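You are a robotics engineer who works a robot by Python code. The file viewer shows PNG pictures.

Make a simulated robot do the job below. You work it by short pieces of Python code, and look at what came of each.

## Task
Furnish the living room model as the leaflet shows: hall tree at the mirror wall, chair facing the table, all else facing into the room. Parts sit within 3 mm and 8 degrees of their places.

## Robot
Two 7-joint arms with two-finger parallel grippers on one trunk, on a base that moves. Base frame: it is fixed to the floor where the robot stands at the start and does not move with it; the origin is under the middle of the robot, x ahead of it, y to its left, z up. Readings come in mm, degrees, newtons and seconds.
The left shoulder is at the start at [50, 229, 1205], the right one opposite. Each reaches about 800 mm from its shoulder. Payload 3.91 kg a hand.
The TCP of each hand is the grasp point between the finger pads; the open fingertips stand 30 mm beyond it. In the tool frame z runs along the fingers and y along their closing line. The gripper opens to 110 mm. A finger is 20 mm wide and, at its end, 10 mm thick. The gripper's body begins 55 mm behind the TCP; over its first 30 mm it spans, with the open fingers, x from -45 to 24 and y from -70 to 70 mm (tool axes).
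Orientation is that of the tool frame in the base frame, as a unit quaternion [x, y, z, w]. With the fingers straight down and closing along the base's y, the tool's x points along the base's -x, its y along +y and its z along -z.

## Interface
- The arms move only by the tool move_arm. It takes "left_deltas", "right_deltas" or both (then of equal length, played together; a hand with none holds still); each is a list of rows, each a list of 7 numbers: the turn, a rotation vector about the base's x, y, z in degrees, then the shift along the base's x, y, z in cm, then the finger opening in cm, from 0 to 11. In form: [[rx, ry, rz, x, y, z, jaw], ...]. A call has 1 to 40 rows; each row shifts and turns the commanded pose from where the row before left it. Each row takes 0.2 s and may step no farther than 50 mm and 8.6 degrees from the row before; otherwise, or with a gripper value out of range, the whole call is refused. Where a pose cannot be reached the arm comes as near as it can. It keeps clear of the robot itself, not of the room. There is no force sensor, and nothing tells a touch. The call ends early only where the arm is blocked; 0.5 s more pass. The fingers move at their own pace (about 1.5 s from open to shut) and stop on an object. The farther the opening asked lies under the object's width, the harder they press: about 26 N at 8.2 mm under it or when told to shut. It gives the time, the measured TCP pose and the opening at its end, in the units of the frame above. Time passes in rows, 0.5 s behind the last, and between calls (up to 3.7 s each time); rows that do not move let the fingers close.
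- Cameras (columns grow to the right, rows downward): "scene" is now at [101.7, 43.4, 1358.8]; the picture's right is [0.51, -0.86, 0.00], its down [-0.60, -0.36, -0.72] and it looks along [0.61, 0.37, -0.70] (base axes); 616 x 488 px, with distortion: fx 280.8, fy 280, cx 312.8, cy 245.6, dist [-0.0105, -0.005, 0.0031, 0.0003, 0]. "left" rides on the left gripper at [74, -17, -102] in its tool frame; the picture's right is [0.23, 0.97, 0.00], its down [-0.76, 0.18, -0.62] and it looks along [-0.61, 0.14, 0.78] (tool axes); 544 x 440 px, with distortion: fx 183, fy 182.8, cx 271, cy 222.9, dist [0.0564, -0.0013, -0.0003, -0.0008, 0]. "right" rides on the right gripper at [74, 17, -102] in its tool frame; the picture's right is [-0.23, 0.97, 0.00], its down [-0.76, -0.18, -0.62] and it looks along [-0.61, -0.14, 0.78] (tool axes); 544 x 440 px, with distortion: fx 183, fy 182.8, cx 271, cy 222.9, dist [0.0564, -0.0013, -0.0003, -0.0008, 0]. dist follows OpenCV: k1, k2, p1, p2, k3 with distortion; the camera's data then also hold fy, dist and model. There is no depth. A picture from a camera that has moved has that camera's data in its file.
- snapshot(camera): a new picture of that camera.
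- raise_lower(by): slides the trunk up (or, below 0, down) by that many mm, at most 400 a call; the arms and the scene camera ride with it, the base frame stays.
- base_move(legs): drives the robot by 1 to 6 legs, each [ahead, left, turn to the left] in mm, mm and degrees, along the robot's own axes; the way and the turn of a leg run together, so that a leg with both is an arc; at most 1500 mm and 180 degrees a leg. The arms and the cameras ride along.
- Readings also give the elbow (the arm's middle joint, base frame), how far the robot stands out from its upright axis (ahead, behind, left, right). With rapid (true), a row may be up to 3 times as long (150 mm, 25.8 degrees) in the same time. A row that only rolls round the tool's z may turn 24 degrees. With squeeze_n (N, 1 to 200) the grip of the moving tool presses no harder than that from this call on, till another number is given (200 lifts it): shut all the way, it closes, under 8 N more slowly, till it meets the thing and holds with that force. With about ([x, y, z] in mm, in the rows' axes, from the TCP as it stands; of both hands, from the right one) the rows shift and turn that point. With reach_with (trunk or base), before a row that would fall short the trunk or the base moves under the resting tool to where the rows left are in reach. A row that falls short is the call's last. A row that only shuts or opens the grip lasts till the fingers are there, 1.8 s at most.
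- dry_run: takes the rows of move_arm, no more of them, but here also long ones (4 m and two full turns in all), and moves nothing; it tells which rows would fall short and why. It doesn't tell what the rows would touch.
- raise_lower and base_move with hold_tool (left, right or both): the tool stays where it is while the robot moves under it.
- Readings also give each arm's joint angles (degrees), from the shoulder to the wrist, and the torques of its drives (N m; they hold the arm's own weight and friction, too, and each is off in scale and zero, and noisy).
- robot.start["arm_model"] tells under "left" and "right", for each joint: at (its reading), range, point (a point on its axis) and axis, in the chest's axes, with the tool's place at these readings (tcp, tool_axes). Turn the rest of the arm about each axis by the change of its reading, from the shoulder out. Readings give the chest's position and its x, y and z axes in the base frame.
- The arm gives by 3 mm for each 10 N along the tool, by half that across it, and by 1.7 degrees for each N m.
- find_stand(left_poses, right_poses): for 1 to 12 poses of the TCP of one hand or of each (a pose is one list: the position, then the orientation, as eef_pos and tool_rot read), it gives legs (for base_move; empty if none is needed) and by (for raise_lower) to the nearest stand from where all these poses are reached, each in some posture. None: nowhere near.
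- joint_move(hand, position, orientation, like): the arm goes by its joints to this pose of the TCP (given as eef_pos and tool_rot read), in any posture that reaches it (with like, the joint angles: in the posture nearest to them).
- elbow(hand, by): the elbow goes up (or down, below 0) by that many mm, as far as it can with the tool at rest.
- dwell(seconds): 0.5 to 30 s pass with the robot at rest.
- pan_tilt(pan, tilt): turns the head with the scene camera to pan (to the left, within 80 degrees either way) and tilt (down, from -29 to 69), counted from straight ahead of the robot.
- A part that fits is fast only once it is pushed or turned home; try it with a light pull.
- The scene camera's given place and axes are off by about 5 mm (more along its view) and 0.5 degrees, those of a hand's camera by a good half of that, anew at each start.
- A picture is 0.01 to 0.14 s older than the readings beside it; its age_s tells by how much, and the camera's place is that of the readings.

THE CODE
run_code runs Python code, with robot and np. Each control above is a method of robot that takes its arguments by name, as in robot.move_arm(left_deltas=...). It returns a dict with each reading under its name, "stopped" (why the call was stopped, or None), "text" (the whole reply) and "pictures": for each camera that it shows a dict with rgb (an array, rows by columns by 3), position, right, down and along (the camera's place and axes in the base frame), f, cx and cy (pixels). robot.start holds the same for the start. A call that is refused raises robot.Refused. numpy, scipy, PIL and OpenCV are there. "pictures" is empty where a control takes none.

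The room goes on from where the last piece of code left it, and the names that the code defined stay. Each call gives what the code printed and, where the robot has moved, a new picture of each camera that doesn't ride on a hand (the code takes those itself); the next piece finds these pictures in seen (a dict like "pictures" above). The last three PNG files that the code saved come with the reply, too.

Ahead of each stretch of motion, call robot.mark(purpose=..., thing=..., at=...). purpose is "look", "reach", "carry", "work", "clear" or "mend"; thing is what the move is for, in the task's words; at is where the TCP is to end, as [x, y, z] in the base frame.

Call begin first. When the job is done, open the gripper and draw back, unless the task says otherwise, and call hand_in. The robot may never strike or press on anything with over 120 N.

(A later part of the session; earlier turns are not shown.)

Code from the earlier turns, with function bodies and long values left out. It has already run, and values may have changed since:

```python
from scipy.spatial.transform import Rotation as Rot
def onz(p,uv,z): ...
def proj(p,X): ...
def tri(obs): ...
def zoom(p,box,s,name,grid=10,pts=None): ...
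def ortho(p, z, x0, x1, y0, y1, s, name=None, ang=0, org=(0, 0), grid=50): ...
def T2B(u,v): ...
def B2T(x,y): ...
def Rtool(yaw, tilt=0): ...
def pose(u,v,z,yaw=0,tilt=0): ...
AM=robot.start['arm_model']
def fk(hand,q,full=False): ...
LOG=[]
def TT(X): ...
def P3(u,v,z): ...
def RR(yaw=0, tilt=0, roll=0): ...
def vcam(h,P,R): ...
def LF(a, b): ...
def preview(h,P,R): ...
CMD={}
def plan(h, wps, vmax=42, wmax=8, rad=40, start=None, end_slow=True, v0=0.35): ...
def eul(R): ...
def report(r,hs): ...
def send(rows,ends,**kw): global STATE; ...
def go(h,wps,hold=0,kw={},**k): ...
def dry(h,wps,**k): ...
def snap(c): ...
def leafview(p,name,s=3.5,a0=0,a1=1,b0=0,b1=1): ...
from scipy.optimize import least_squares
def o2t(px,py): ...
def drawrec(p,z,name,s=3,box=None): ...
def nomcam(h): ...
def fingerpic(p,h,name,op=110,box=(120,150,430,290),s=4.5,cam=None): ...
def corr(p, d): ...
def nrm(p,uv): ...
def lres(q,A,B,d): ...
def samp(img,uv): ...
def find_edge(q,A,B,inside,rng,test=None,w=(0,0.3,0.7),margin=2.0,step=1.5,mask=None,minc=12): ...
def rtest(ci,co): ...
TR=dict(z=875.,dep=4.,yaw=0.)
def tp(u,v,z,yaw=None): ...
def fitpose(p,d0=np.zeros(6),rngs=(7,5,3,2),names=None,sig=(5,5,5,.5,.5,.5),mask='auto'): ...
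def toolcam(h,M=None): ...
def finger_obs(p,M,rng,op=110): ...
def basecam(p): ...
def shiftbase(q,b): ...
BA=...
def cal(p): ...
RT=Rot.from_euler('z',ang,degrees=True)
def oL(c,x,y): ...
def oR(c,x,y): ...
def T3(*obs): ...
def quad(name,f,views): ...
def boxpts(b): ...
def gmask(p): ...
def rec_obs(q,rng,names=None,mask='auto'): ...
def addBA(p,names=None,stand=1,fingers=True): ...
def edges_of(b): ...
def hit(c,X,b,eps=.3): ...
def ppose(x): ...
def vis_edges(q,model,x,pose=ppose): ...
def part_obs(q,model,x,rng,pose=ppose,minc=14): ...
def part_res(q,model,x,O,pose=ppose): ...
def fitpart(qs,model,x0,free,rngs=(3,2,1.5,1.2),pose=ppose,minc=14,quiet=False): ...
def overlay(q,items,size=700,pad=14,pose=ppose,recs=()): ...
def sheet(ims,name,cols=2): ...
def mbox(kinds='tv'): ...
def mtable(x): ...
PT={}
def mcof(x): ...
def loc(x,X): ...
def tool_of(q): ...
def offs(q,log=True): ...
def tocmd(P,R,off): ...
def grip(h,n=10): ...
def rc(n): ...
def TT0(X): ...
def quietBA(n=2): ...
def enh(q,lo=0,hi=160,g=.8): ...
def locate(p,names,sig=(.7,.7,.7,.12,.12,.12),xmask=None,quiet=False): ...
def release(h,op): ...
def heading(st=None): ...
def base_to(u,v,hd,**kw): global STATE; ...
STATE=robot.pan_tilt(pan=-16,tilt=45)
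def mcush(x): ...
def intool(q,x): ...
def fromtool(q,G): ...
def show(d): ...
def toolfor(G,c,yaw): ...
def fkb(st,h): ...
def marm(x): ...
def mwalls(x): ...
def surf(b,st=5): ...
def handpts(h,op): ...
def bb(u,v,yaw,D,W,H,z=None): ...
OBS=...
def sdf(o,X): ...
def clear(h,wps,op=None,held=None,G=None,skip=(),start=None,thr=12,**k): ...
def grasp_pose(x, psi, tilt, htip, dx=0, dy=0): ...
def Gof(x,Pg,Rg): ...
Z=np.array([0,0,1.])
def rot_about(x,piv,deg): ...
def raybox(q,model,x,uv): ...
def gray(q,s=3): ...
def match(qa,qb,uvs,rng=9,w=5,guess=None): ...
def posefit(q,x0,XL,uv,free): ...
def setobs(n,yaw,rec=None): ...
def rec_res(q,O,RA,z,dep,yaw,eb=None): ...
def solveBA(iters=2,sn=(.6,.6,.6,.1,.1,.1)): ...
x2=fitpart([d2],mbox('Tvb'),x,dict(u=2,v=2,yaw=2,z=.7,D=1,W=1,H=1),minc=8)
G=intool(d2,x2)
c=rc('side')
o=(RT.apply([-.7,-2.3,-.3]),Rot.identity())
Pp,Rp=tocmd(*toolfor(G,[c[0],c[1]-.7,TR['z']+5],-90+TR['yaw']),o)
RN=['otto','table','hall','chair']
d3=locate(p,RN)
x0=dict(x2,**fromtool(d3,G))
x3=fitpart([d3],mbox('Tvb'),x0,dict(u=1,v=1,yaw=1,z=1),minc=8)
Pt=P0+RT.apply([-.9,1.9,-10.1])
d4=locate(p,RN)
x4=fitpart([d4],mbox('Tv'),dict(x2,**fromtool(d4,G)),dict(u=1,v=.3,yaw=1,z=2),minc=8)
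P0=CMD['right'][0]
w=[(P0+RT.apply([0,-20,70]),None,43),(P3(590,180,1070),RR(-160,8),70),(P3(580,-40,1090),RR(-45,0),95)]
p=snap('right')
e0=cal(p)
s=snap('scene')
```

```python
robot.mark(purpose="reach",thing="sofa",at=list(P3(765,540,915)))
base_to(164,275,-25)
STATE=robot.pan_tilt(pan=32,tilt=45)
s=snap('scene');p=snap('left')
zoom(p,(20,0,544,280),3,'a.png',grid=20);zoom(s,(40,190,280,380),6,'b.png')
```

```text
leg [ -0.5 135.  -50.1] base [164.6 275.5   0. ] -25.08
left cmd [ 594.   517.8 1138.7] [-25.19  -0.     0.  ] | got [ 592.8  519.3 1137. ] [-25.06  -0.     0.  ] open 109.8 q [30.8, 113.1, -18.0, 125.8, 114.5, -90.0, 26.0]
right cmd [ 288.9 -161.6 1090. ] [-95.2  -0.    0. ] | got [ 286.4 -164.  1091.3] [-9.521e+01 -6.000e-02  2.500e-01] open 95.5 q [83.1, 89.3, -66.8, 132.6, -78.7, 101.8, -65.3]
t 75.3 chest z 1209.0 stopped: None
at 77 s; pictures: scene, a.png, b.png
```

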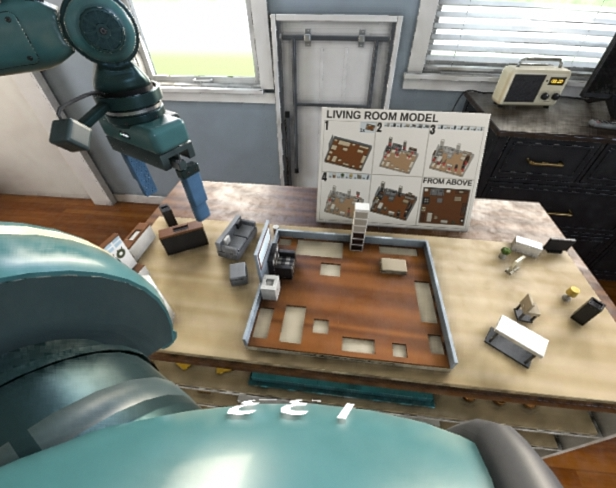

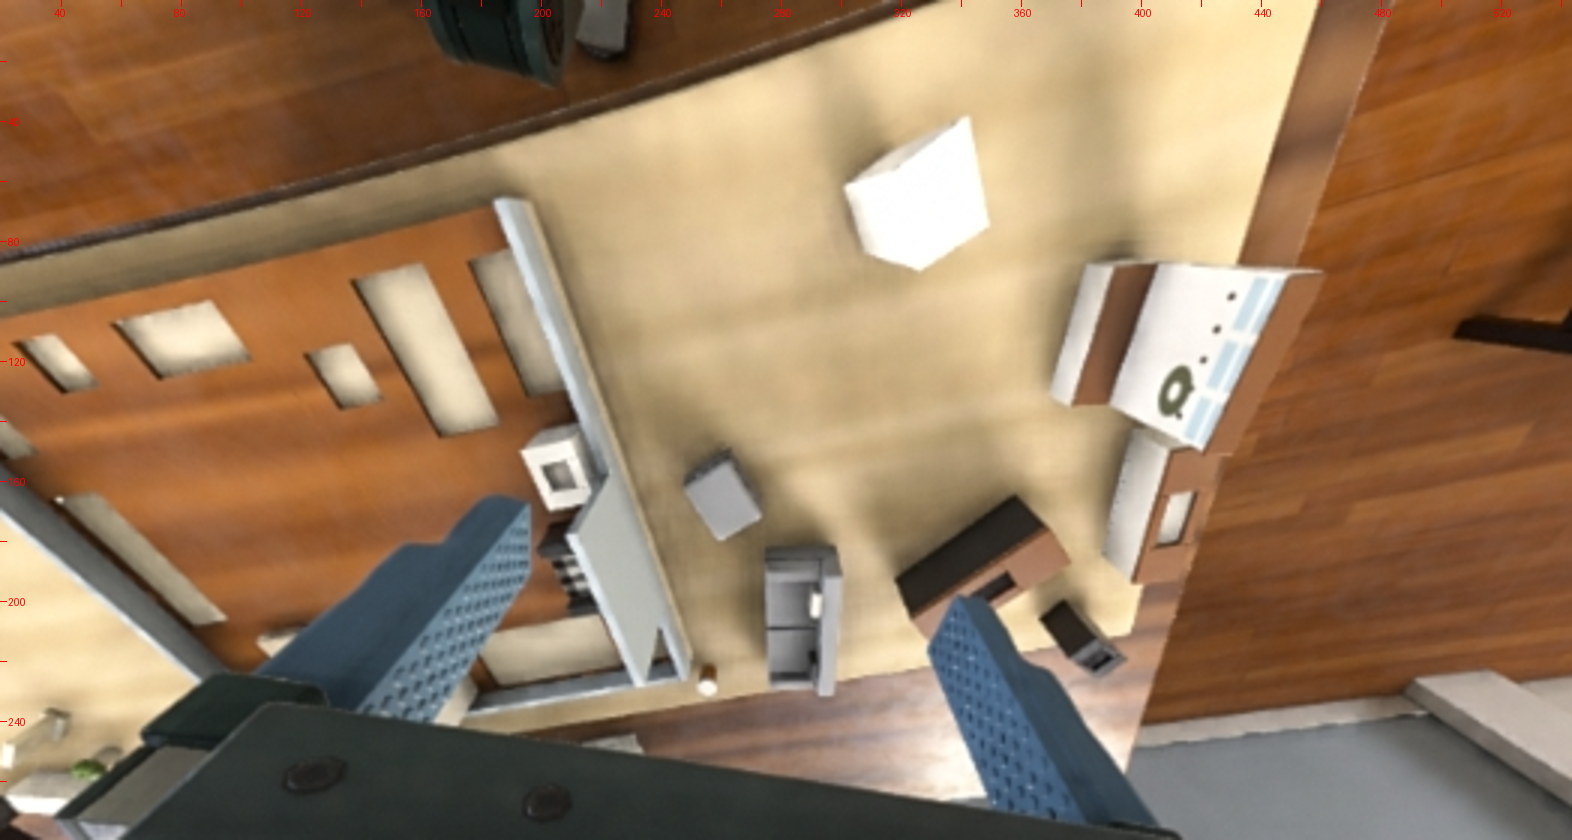

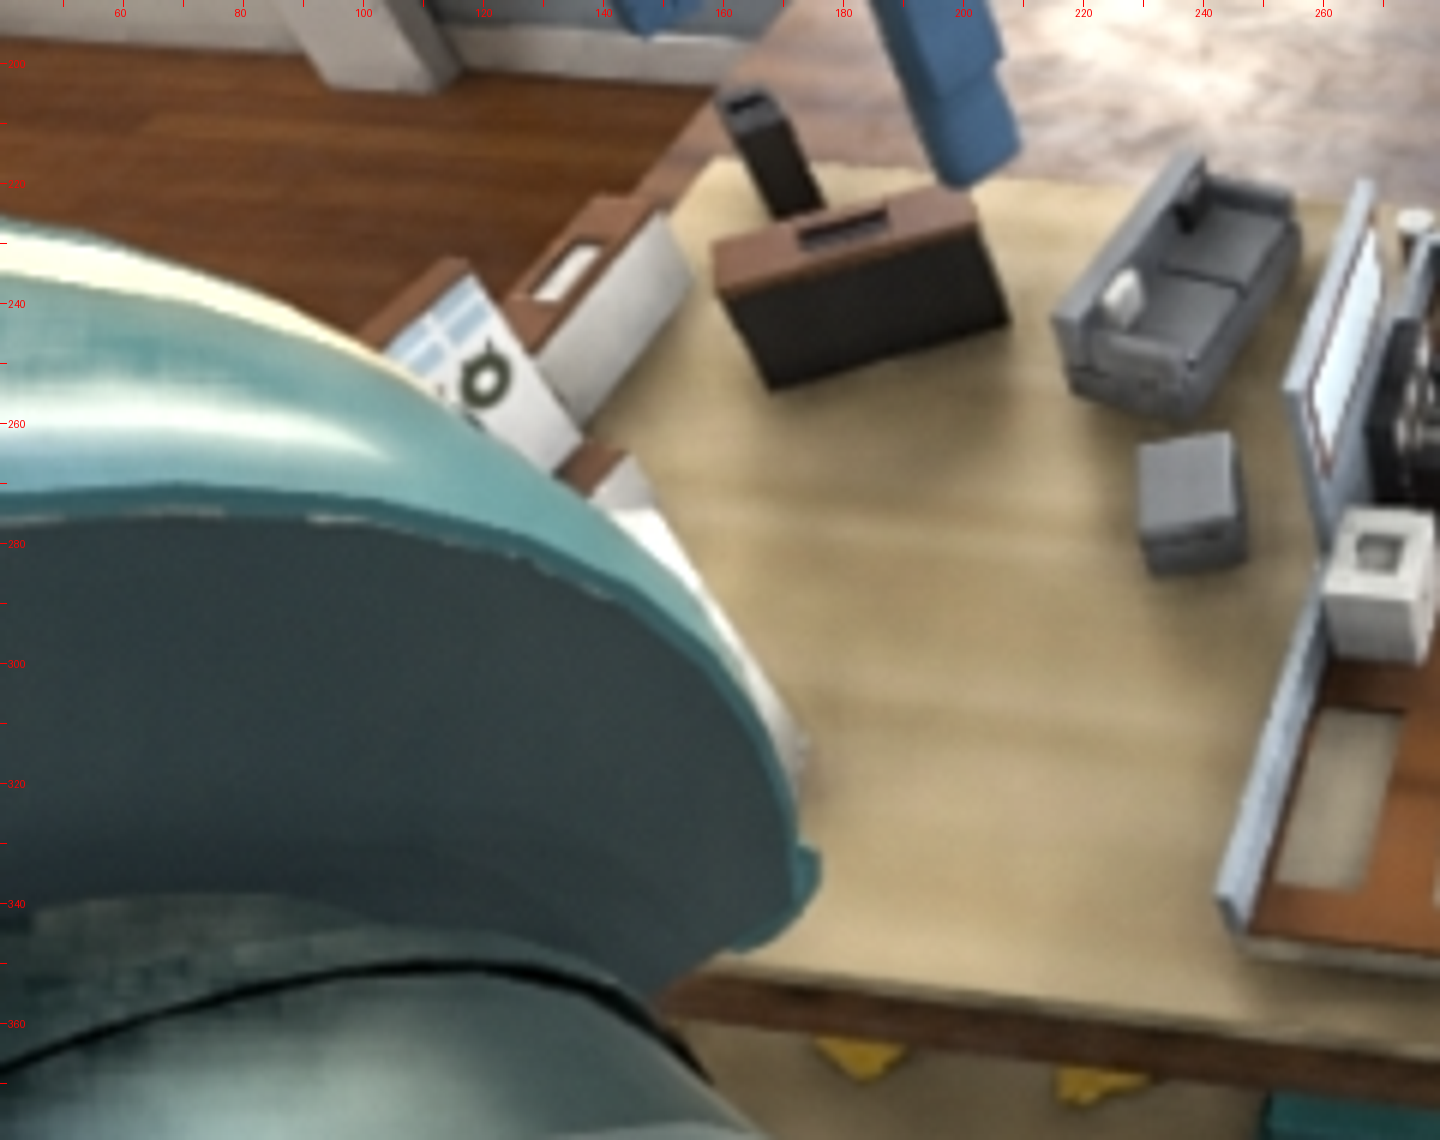

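```python
addBA(p,['table','chair','bench','pstand','tvstand','hall','sofa'],fingers=False)
addBA(s,['table','chair','bench','pstand','tvstand','hall','sofa','otto','sideboard','endt'])
addBA(LOG[e0['id']],['tvstand','sideboard','endt'],fingers=False)
L=quietBA();print('\n'.join(L[-19:]))
CB={q['id']:q for q in BA['cams']};csc,clf,crt,cs2,cl1,cr1=BA['cams'][:6];s3=CB[16];f0,s7,e0=BA['cams'][-3:]
ZR=TR['z']-4.2;ZM=ZR-14
def msofa(x):
    D,W=x['D'],x['W']
    return [((-D/2,-D/2+x['tb'],-W/2,W/2,0,x['H']),'Tvb'),((-D/2+x['tb'],D/2,W/2-x['ta'],W/2,0,x['Ha']),'tvb'),((-D/2+x['tb'],D/2,-W/2,-W/2+x['ta'],0,x['Ha']),'tvb'),((-D/2+x['tb'],D/2,-W/2+x['ta'],W/2-x['ta'],0,x['Hs']),'b')]
PT['sofa']=fitpart([f0,s7,cs2,cr1,cl1],msofa,dict(u=764,v=521,z=ZM,yaw=-101,D=53.5,W=111.5,H=48,tb=11,ta=10,Ha=34,Hs=24),dict(u=3,v=3,yaw=3,D=.5,W=.5,H=2,tb=2,ta=2,Ha=2),rngs=(2.5,2,1.5,1.2))
PT['otto']=fitpart([f0,s7,cs2,cl1],mbox('Tvb'),dict(u=658,v=486,z=ZM,yaw=-70,D=36,W=43.5,H=26),dict(u=3,v=3,yaw=3,D=.5,W=.5,H=2),rngs=(2.5,2,1.5,1.2))
PT['tvstand']=fitpart([f0,s7,cs2,cr1,cl1],mbox('Tvb'),dict(u=740,v=647,z=ZM,yaw=30,D=32,W=99.5,H=60),dict(u=3,v=3,yaw=3,D=.5,W=.5,H=2),rngs=(2.5,2,1.5,1.2))
PT['sideboard']=fitpart([f0,s7,cs2,s3],mbox('Tvb'),dict(u=722,v=764,z=ZM,yaw=90,D=26.5,W=90,H=45),dict(u=3,v=3,yaw=3,D=.5,W=.5,H=2),rngs=(3.5,2.5,1.5,1.2))
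PT['endt']=fitpart([f0,s7,cs2,cr1],mbox('Tvb'),dict(u=823,v=728,z=ZM,yaw=-50,D=23.5,W=35.5,H=48),dict(u=4,v=4,yaw=6,D=.5,W=.5,H=4),rngs=(3.5,2.5,1.5,1.2))
PT['bookL']=fitpart([f0,cs2,cl1,clf],mbox('Tv'),dict(u=532,v=600,z=ZM,yaw=106,D=24.3,W=30,H=130),dict(u=3,v=3,yaw=3,D=.5,W=.5,H=2),rngs=(3.5,2.5,1.5,1.2))
sheet([overlay(q,[(msofa,PT['sofa']),(mbox('Tvb'),PT['otto'])],750) for q in (f0,s7,cs2,cr1)],'a.png')
sheet([overlay(q,[(mbox('Tvb'),PT[k]) for k in('tvstand','sideboard','endt')],750,pad=6) for q in (f0,s7,cs2,cr1)],'b.png')
```

```text
pre [-0.24 -0.91  0.17 -0.18 -0.09  0.08] 341 0.12
pre [-0.22 -0.06  0.37 -0.01  0.02  0.  ] 433 0.11
pre [ 0.77 -0.24  0.09  0.02  0.05  0.03] 154 0.1
left [ 1.63 -1.35  3.54 -0.07  0.18  0.04]
right [-0.62  0.12 -2.97 -0.44  0.    0.01]
scene [ 4.23 -0.7  -0.43 -0.28  0.02  0.36]
b [ 0.14  0.34 -0.03] {'z': 868.42, 'dep': 4.28, 'yaw': 0.04} fd [ 2.12  0.1  -0.88] [ 2.09  0.19 -0.95] eb [0.08 0.09 0.07 0.11]
right 33 [ 0.51 -0.12 -0.01  0.02  0.05  0.03] 153 0.09
left 36 [-0.08 -0.14  0.03 -0.04 -0.06  0.05] 342 0.11
scene 35 [-0.06 -0.02  0.16 -0.01  0.    0.01] 432 0.11
right 33 [ 0.51 -0.12 -0.01  0.02  0.05  0.03] 153 0.09
bookL [754.9 780.8 384.3 415.3] c 767.8 399.8 size 25.9 31.0
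sofa [726.  781.1 255.2 368.4] c 753.6 311.8 size 55.1 113.2
bookR [754.7 780.6 207.  238.4] c 767.7 222.7 size 25.9 31.5
sideboard [752.6 780.7  75.  166.5] c 766.7 120.7 size 28.1 91.5
coffee [690.9 730.2 110.1 167.5] c 710.5 138.8 size 39.3 57.4
otto [669.9 707.2 258.4 303.6] c 688.5 281.0 size 37.4 45.2
arm [649.  708.1 362.1 415.6] c 678.6 388.9 size 59.1 53.5
side [592.  629.3 384.8 415.5] c 610.7 400.1 size 37.3 30.7
hall [508.  573.1 386.6 415.6] c 540.5 401.1 size 65.1 29.0
table [505.  584.  322.4 363.6] c 544.5 343.0 size 78.9 41.2
chair [530.  558.7 274.3 303.5] c 544.3 288.9 size 28.7 29.2
bench [500.9 527.7 187.8 246.4] c 514.3 217.1 size 26.8 58.6
pstand [500.9 525.5 130.9 155.4] c 513.2 143.1 size 24.6 24.5
endt [514.1 551.2  61.7  86.7] c 532.6 74.2 size 37.1 25.0
tvstand [576.  677.2  61.8  95.2] c 626.6 78.5 size 101.2 33.4

{'u': (765.1, 0.3), 'v': (522.7, 0.2), 'yaw': (-99.8, 0.2), 'D': (53.2, 0.3), 'W': (111.0, 0.4), 'H': (46.4, 0.3), 'tb': (13.2, 0.3), 'ta': (11.8, 0.5), 'Ha': (33.3, 0.7)} [(115, 0.18), (92, 0.25), (110, 0.29), (103, 0.28), (44, 0.41)]
{'u': (655.6, 0.3), 'v': (486.9, 0.2), 'yaw': (-71.2, 0.6), 'D': (35.7, 0.3), 'W': (43.6, 0.3), 'H': (28.2, 0.4)} [(60, 0.11), (56, 0.31), (62, 0.18), (35, 0.17)]
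{'u': (742.4, 0.2), 'v': (651.2, 0.2), 'yaw': (30.6, 0.2), 'D': (31.9, 0.3), 'W': (99.4, 0.2), 'H': (59.8, 0.2)} [(88, 0.09), (102, 0.11), (107, 0.18), (112, 0.08), (59, 0.12)]
{'u': (723.0, 0.3), 'v': (767.0, 0.3), 'yaw': (88.5, 0.3), 'D': (25.8, 0.4), 'W': (90.0, 0.4), 'H': (41.1, 0.3)} [(79, 0.19), (71, 0.11), (76, 0.11), (68, 0.3)]
{'u': (821.7, 0.4), 'v': (734.3, 0.4), 'yaw': (-47.0, 0.6), 'D': (23.3, 0.3), 'W': (35.4, 0.5), 'H': (49.3, 0.6)} [(40, 0.21), (37, 0.2), (35, 0.17), (58, 0.11)]
{'u': (530.0, 0.1), 'v': (600.7, 0.1), 'yaw': (106.8, 0.5), 'D': (24.7, 0.2), 'W': (30.1, 0.2), 'H': (130.2, 0.2)} [(87, 0.08), (73, 0.16), (60, 0.25), (71, 0.15)]
at 77 s; pictures: a.png, b.png
```

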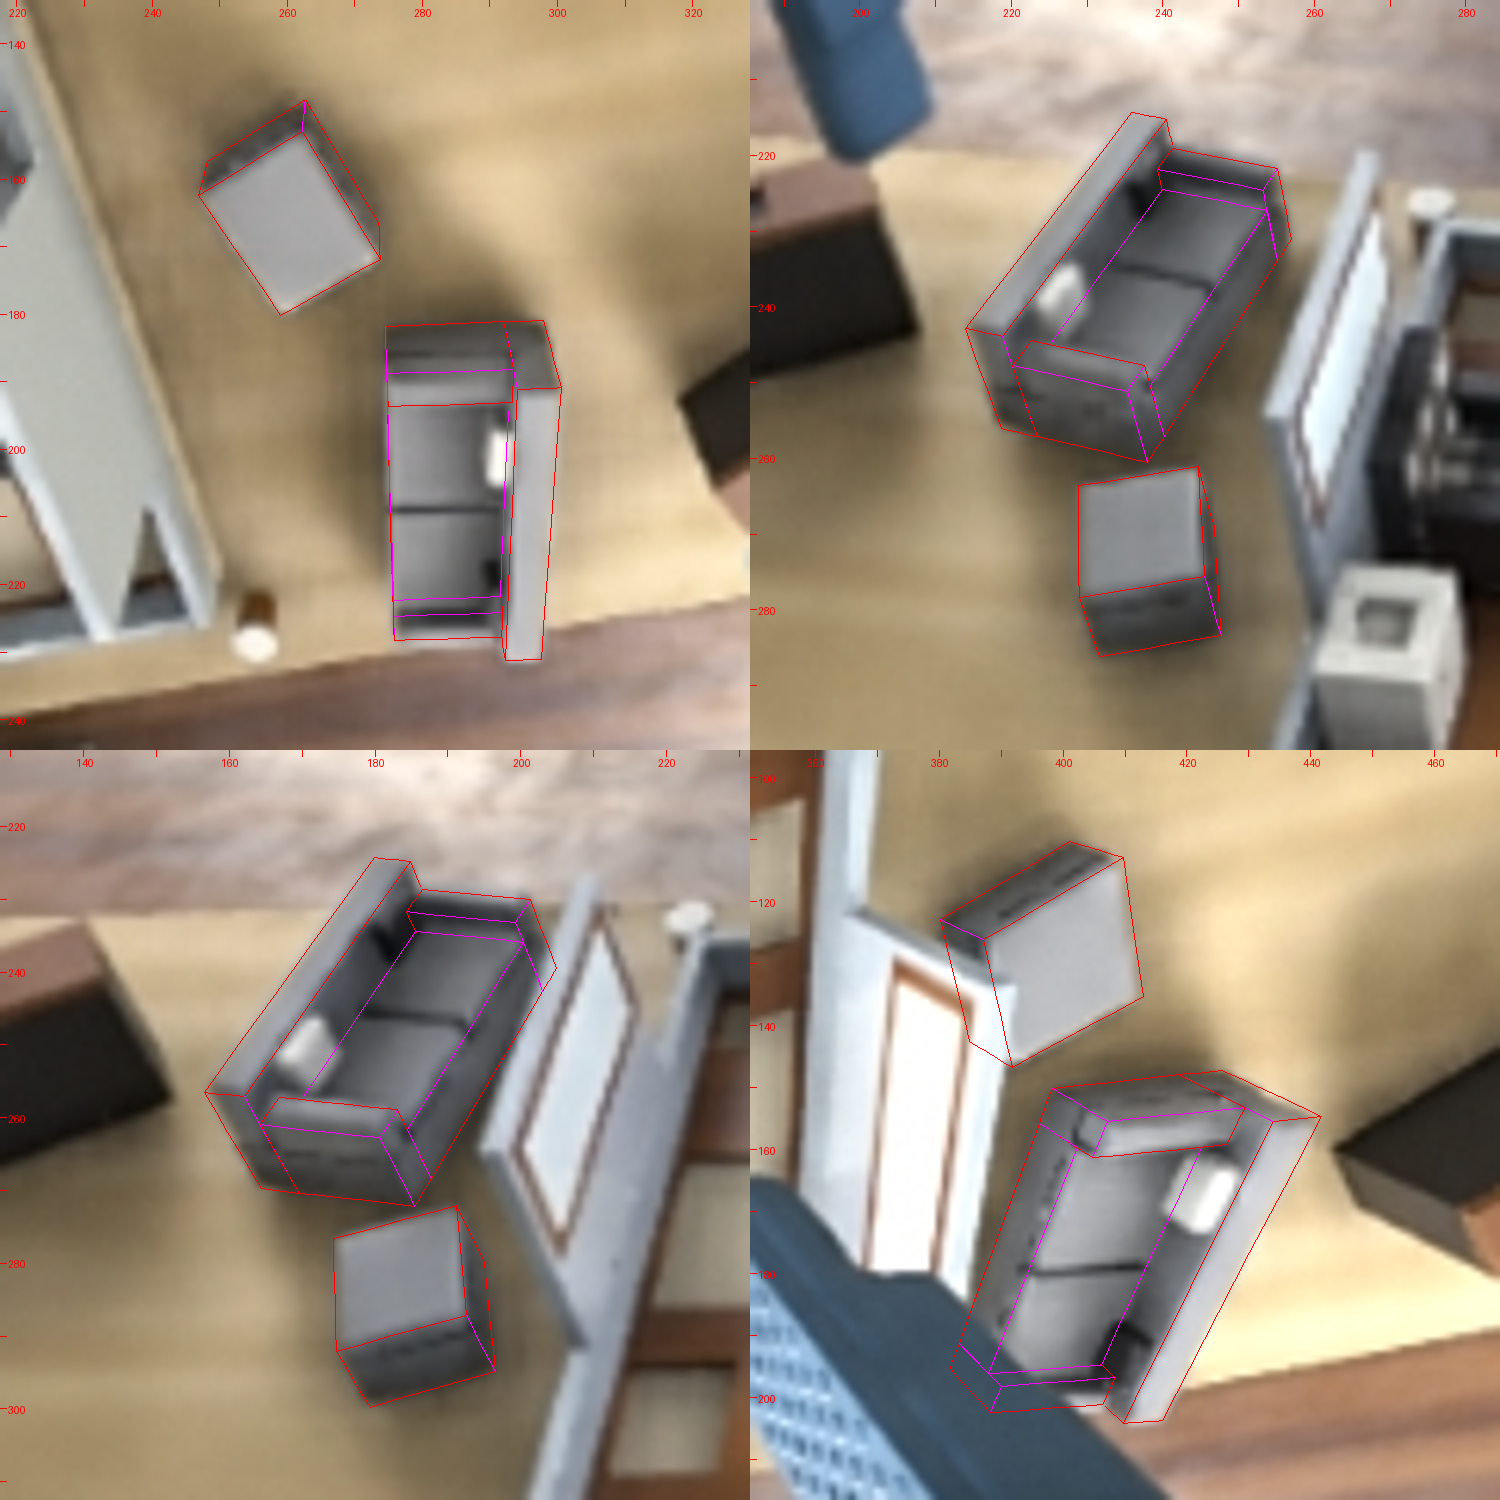

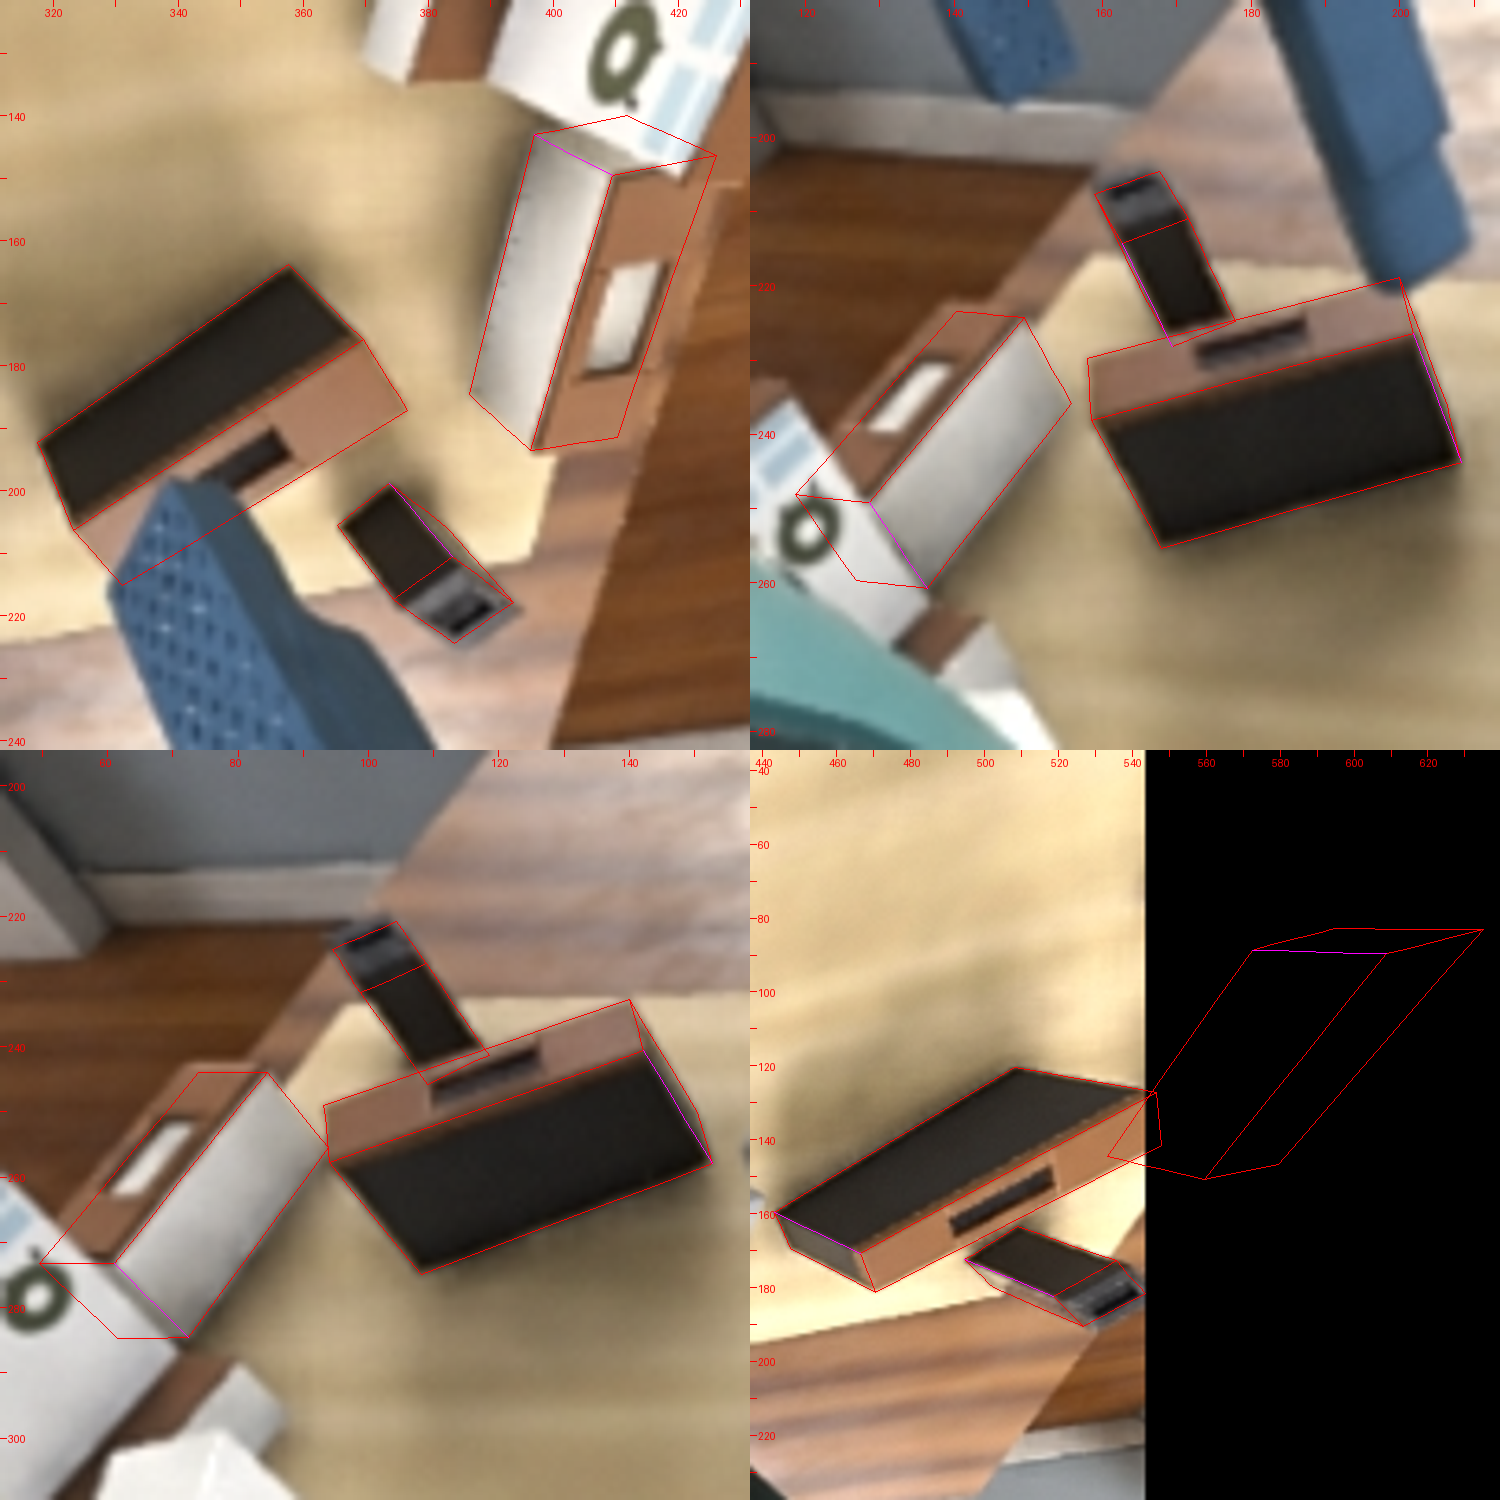

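```python
PT['sideboard'].update(H=45,D=26.5);PT['tvstand'].update(H=63)
for k in ('sofa','otto','tvstand','sideboard','endt','bookL'):
    x=PT[k];OBS[k]=bb(x['u'],x['v'],x['yaw'],x['D'],x['W'],x['H'])
OBS['floor']['H']=TR['z']-OBS['floor']['z'];OBS['mat']['z']=ZM-20
x=PT['sofa'];dxs=-x['D']/2+x['tb']/2
Pg,Rg=grasp_pose(x,x['yaw']+90,0,29.5,dx=dxs);Gp=Gof(x,Pg,Rg)
c=rc('sofa');Pp,Rp=toolfor(Gp,[c[0],c[1],ZR],180)
w1=[(Pg+RT.apply([-15,0,110]),Rg,32),(Pg+38*Z,Rg,32)]
e=clear('left',w1+[(Pg,Rg,32)],skip=['sofa'])
w2=[(Pg+135*Z,Rg,0),(Pp+125*Z,Rp,0),(Pp+10*Z,Rp,0)]
clear('left',w2,op=13,held='sofa',G=Gp,start=e,rad=25)
r=dry('left',w1+[(Pg,Rg,32)]+w2)
if 'every row' in r['text']:
    robot.mark(purpose="reach",thing="sofa",at=list(Pg))
    go('left',w1)
    p=snap('left');f1=cal(p);off=offs(f1)
    zoom(p,(20,0,544,280),3,'a.png',grid=20)
    x=fitpart([f1],msofa,x,dict(u=3,v=3,yaw=3,D=.5,W=.5,H=1,tb=1,ta=1,Ha=1),rngs=(3,2,1.5,1.2))
    sheet([overlay(f1,[(msofa,x)],1000)],'b.png')
```

```text
10 rows; near: {}
19 rows; near: {('held', 'mat'): (4.6, 1), ('held', 'wallB'): (3.5, 19), ('held', 'floor'): (5.8, 19)}
25 left hand would fall short: row 24, 25 (row 24: joint 1, 2 at its end (1 is at the shoulder); short by 5.0 mm and 0.0 degrees; another posture of the arm reaches the last pose; with reach_with the robot looks for a place from which the rows are in reach)
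at 77 s; pictures: scene
```

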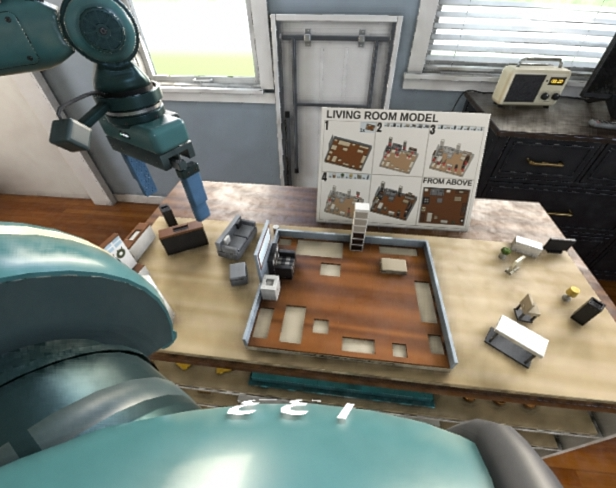

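```python
def ik(h,P,R,q0,w=.02,st=None):
    st=st or STATE;A=np.array(st['chest axes']).T;Pc=A.T@(P-np.array(st['chest position']));Rc=A.T@R.as_matrix();rg=np.array(AM[h]['range'])
    def f(q):
        p,r=fk(h,q);return np.r_[p-Pc,np.degrees(Rot.from_matrix(r@Rc.T).as_rotvec())*5,(q-q0)*w]
    s=least_squares(f,np.clip(q0,rg[:,0]+4,rg[:,1]-4),bounds=(rg[:,0]+3,rg[:,1]-3));return s.x,np.linalg.norm(s.fun[:6])
def jpath(h,qa,qb,n=9):
    A=np.array(STATE['chest axes']).T;c=np.array(STATE['chest position'])
    for t in np.linspace(0,1,n):
        p,r,pts,_=fk(h,qa+(qb-qa)*t,True);print(TT(c+A@p),eul(Rot.from_matrix(A@r)).round(),'elbow',TT(c+A@pts[3]))
Pj=Pg+RT.apply([-20,0,150])
qb,e=ik('left',Pj,Rg,np.array([85,70,80,85,90,-90,20.]));print(qb.round(1),e,TT(Pj))
jpath('left',np.array(STATE['left_joint angles']),qb)
```

```text
[  42.4   71.   -22.    92.5   76.  -112.    25.5] 0.02118297186237543 [ 748.5  542.4 1059.7]
[ 592.3  518.  1136.6] [-25.   0.   0.] elbow [ 390.   740.3 1318.4]
[ 617.7  525.8 1134.7] [-24.   2.   0.] elbow [ 404.6  743.9 1294.3]
[ 641.7  533.1 1130.6] [-22.   3.   0.] elbow [ 419.5  744.6 1270.4]
[ 664.1  539.6 1124. ] [-20.   4.   0.] elbow [ 434.6  742.3 1246.7]
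[ 684.9  544.7 1114.9] [-18.   5.  -0.] elbow [ 449.9  737.1 1223.7]
[ 703.9  547.9 1103.7] [-16.   4.  -0.] elbow [ 465.1  728.9 1201.4]
[ 720.9  548.8 1090.5] [-14.   3.  -0.] elbow [ 480.1  718.  1180.2]
[ 735.8  547.1 1075.6] [-12.   2.  -0.] elbow [ 494.7  704.3 1160.3]
[ 748.5  542.4 1059.7] [-10.   0.  -0.] elbow [ 508.7  688.2 1141.8]
at 77 s; pictures: none, as the robot has not moved
```

```python
Pj=Pg+RT.apply([-10,0,125])
qb,e=ik('left',Pj,Rg,np.array([85,70,-85,85,90,-90,20.]));print(qb.round(1),e,TT(Pj))
jpath('left',np.array(STATE['left_joint angles']),qb)
```

```text
[ 87.   79.4 -83.7  90.2  89.5 -93.4  26.1] 0.0017496749502143162 [ 758.5  542.4 1034.7]
[ 592.3  518.  1136.6] [-25.   0.   0.] elbow [ 390.   740.3 1318.4]
[ 614.3  531.4 1126.1] [-21.   2.  -3.] elbow [ 394.4  747.7 1292.7]
[ 635.4  541.6 1112.1] [-17.   2.  -5.] elbow [ 402.9  751.  1268.6]
[ 655.9  547.8 1095.7] [-15.   2.  -7.] elbow [ 415.   750.4 1247.1]
[ 676.2  550.3 1078.6] [-13.   2.  -8.] elbow [ 430.2  746.1 1229.3]
[ 696.3  549.6 1062.4] [-11.   1.  -8.] elbow [ 447.6  738.5 1215.9]
[ 716.6  547.  1048.8] [-11.   0.  -6.] elbow [ 466.4  728.3 1207.5]
[ 737.3  544.  1039. ] [-10.   0.  -4.] elbow [ 485.6  715.8 1204.6]
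[ 758.5  542.4 1034.7] [-10.  -0.  -0.] elbow [ 504.1  701.7 1207.2]
at 77 s; pictures: none, as the robot has not moved
```

```python
robot.mark(purpose="reach",thing="sofa",at=list(Pg))
STATE=robot.joint_move(hand='left',position=[float(v) for v in Pj],orientation=[float(v) for v in Rg.as_quat()],like=[float(v) for v in qb])
CMD['left']=[Pj,Rg,110.];report(STATE,['left'])
rows,e=plan('left',[(Pg+38*Z,Rg,32)],vmax=22)
send({'left':rows},{'left':e})
p=snap('left');f1=cal(p);off=offs(f1)
zoom(p,(20,0,544,280),3,'a.png',grid=20)
x=fitpart([f1],msofa,PT['sofa'],dict(u=3,v=3,yaw=3,D=.5,W=.5,H=1,tb=1,ta=1,Ha=1),rngs=(3,2,1.5,1.2))
sheet([overlay(f1,[(msofa,x)],1000)],'b.png')
```

```text
left cmd [ 758.5  542.4 1034.7] [-9.78 -0.    0.  ] | got [ 759.   541.5 1034.2] [-10.03  -0.1    0.23] open 109.8 q [81.5, 78.9, -77.4, 90.0, 88.3, -94.4, 26.0]
t 79.3 chest z 1210.2 stopped: None
left cmd [768.5 542.4 947.7] [-9.78 -0.    0.  ] | got [767.1 543.7 947.4] [-10.03  -0.22   0.24] open 31.5 q [71.8, 76.2, -80.8, 85.7, 86.2, -81.5, 24.5]
t 81.2 chest z 1210.2 stopped: None
true [768.4 541.8 947.7] [-9.99 -0.23  0.22] true-cmd [-0.02 -0.55 -0.04] [ 0.26  0.19 -0.21]
{'u': (764.8, 0.2), 'v': (522.4, 0.1), 'yaw': (-99.5, 0.1), 'D': (53.6, 0.3), 'W': (111.1, 0.4), 'H': (47.0, 0.6), 'tb': (13.3, 0.2), 'ta': (10.1, 0.2), 'Ha': (33.5, 0.7)} [(149, 0.2)]
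at 81 s; pictures: scene, a.png, b.png
```

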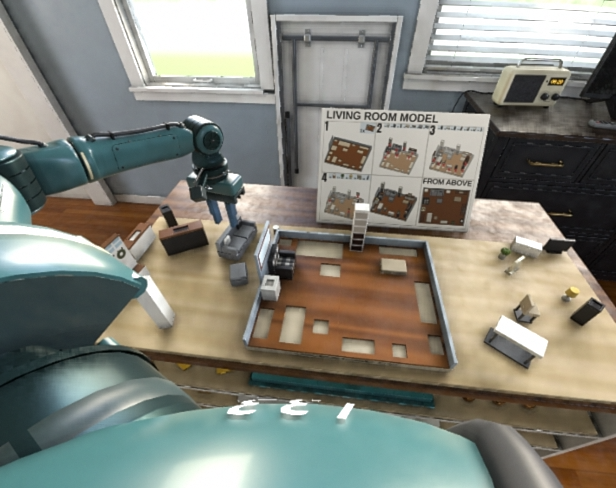

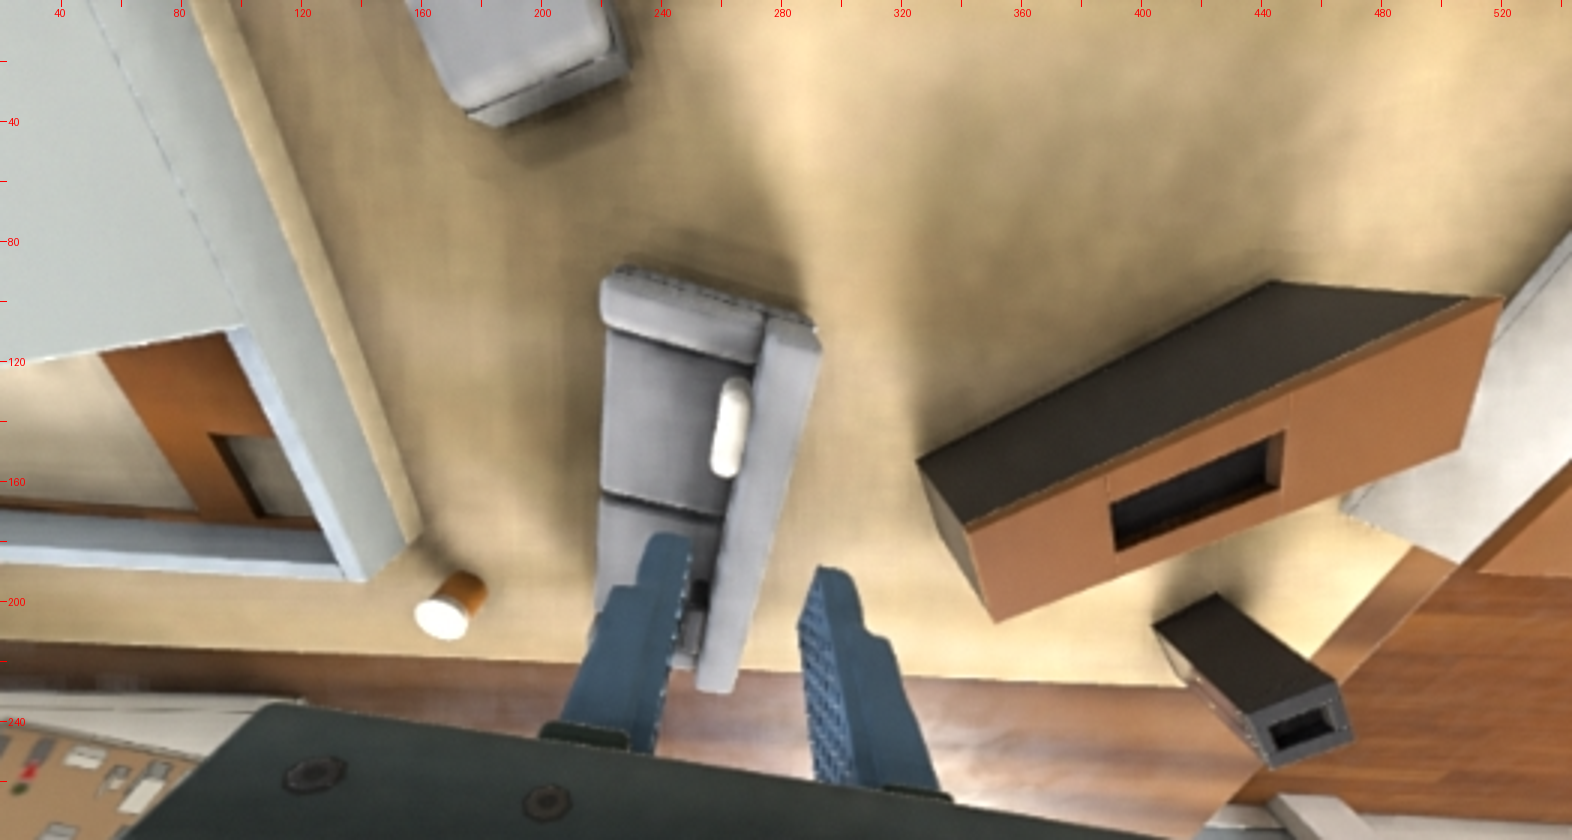

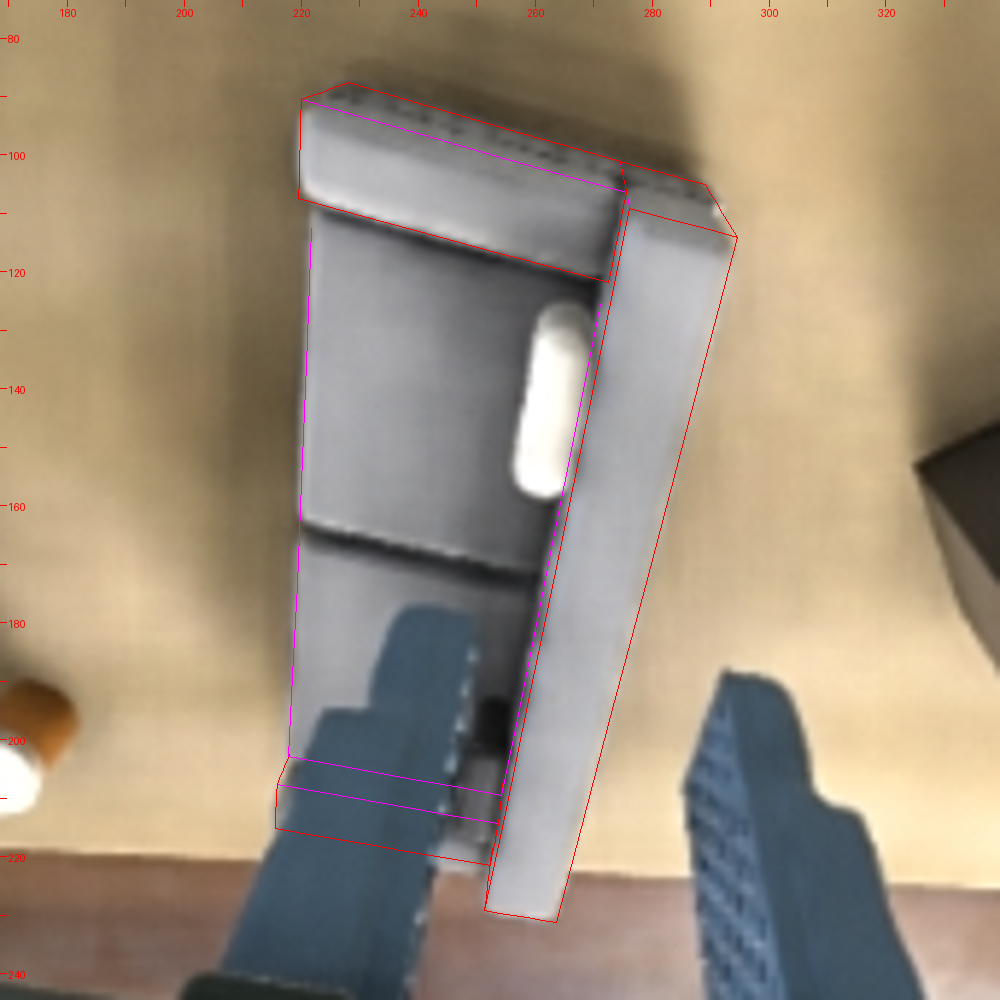

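```python
PT['sofa']=x
for z in (22,25,28): print(z,loc(x,onz(f1,[(240,168.3),(261,158.5)],ZM+z)),loc(x,onz(cr1,[(403,179.6)],ZM+z)),loc(x,onz(cs2,[(187,247.7)],ZM+z)))
print(loc(x,onz(f1,[(261,158.5),(252,193)],ZM+39)))
dxs=-x['D']/2+x['tb']/2
Pg,Rg=grasp_pose(x,x['yaw']+90,0,30,dx=dxs);Gp=Gof(x,Pg,Rg)
Pc,Rc=tocmd(Pg,Rg,off)
c=rc('sofa');Pp,Rp=toolfor(Gp,[c[0],c[1],ZR],180)
r=dry('left',[(Pc,Rc,27),(Pg+135*Z,Rg,0),(Pp+125*Z,Rp,0),(Pp,Rp,0)])
```

```text
22 [[  7.9   2.   22. ]
 [-10.3 -11.8  22. ]] [[ 6.5  4.1 22. ]] [[10.1  1.6 22. ]]
25 [[  7.7   0.7  25. ]
 [-10.2 -12.9  25. ]] [[ 8.7  2.4 25. ]] [[12.4 -1.1 25. ]]
28 [[  7.5  -0.6  28. ]
 [-10.1 -13.9  28. ]] [[10.8  0.7 28. ]] [[14.7 -3.7 28. ]]
[[ -9.7 -17.8  39. ]
 [ -7.4  16.7  39. ]]
19 every row is in reach
at 81 s; pictures: scene
```

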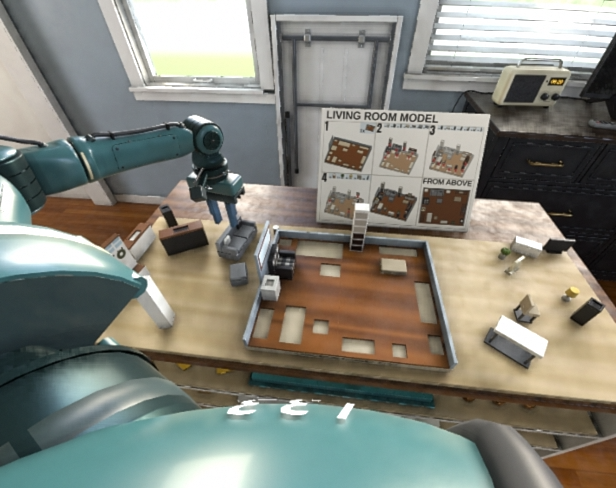

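```python
go('left',[(Pc+24*Z,Rc,27),(Pc,Rc,27)],vmax=20,rad=4)
grip('left',26)
p=snap('left');f2=cal(p);offs(f2,False)
x2=fitpart([f2],msofa,x,dict(u=1.5,v=1.5,yaw=1.5,z=.5))
G=intool(f2,x2);print(G[0].round(2),Gp[0].round(2))
sheet([overlay(f2,[(msofa,x2)],900)],'a.png')
if 11<STATE['left_opening']<15:
    Pp,Rp=tocmd(*toolfor(G,[c[0]-1,c[1],TR['z']+7],180+TR['yaw']),(RT.apply([0,-.5,0]),Rot.identity()))
    robot.mark(purpose="carry",thing="sofa",at=list(Pp-11*Z))
    P0=CMD['left'][0]
    w=[(P0+140*Z,None,0),(Pp+RT.apply([-8,0,118]),Rp,0),(Pp,Rp,0)]
    clear('left',w,op=13,held='sofa',G=G,rad=25)
    go('left',w,rad=25,v0=.15,vmax=36)
    p=snap('left');RN=['otto','bookL','sideboard','tvstand','table','chair'];f3=locate(p,RN);off=offs(f3)
    x0=dict(x2,**fromtool(f3,G));show(fromtool(f3,G))
    x3=fitpart([f3],msofa,x0,dict(u=1,v=1,yaw=1,z=1,rx=1,ry=1));print(c)
    zoom(p,(20,0,544,280),3,'b.png',grid=20)
    sheet([overlay(f3,[(msofa,x3)],900,recs=['sofa'])],'c.png')
```

```text
left cmd [768.1 542.9 910.3] [-9.26  0.23 -0.22] | got [767.7 541.8 909.8] [-9.23  0.35  0.1 ] open 26.7 q [67.5, 75.1, -82.0, 84.0, 85.5, -75.4, 25.0]
t 82.6 chest z 1210.2 stopped: None
left cmd [768.1 542.9 910.3] [-9.26  0.23 -0.22] | got [767.7 541.6 910.1] [-9.23  0.35  0.1 ] open 13.3 q [67.5, 75.1, -82.0, 84.1, 85.5, -75.4, 25.0]
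t 83.3 chest z 1210.2 stopped: None
true [767.9 541.6 910.3] [-9.24  0.34  0.09] true-cmd [-0.23 -1.31  0.02] [ 0.29 -0.17  0.03]
{'u': (764.8, 0.1), 'v': (521.9, 0.1), 'yaw': (-99.2, 0.1), 'z': (850.5, 0.3)} [(120, 0.22)]
[  0.23 -20.02  59.8 ] [  0.   -20.16  60.  ]
19 rows; near: {('held', 'mat'): (4.8, 1), ('held', 'wallB'): (4.5, 19), ('held', 'floor'): (7.0, 19)}
left cmd [772.4 312.5 935.3] [-90.     0.34   0.09] | got [773.2 313.7 936.3] [-89.91   0.27   0.21] open 13.3 q [75.9, 45.9, -83.4, 79.1, 81.0, -84.3, -31.6]
t 87.7 chest z 1209.2 stopped: None
loc [-0.84 -0.72  1.86 -0.    0.02 -0.13] 125 0.08
true [772.1 312.1 933.8] [-8.977e+01  2.500e-01  8.000e-02] true-cmd [-0.37 -0.43 -1.41] [0.09 0.01 0.23]
{'u': 752.14, 'v': 311.98, 'z': 874.01, 'yaw': -179.73, 'ry': -0.01, 'rx': -0.09}
{'u': (752.6, 0.3), 'v': (312.3, 0.1), 'yaw': (-179.6, 0.1), 'z': (874.6, 0.5), 'rx': (-0.4, 0.2), 'ry': (0.6, 0.5)} [(125, 0.11)]
[753.51425421 311.89068266 864.13617642]
at 88 s; pictures: scene, a.png, b.png, c.png
```

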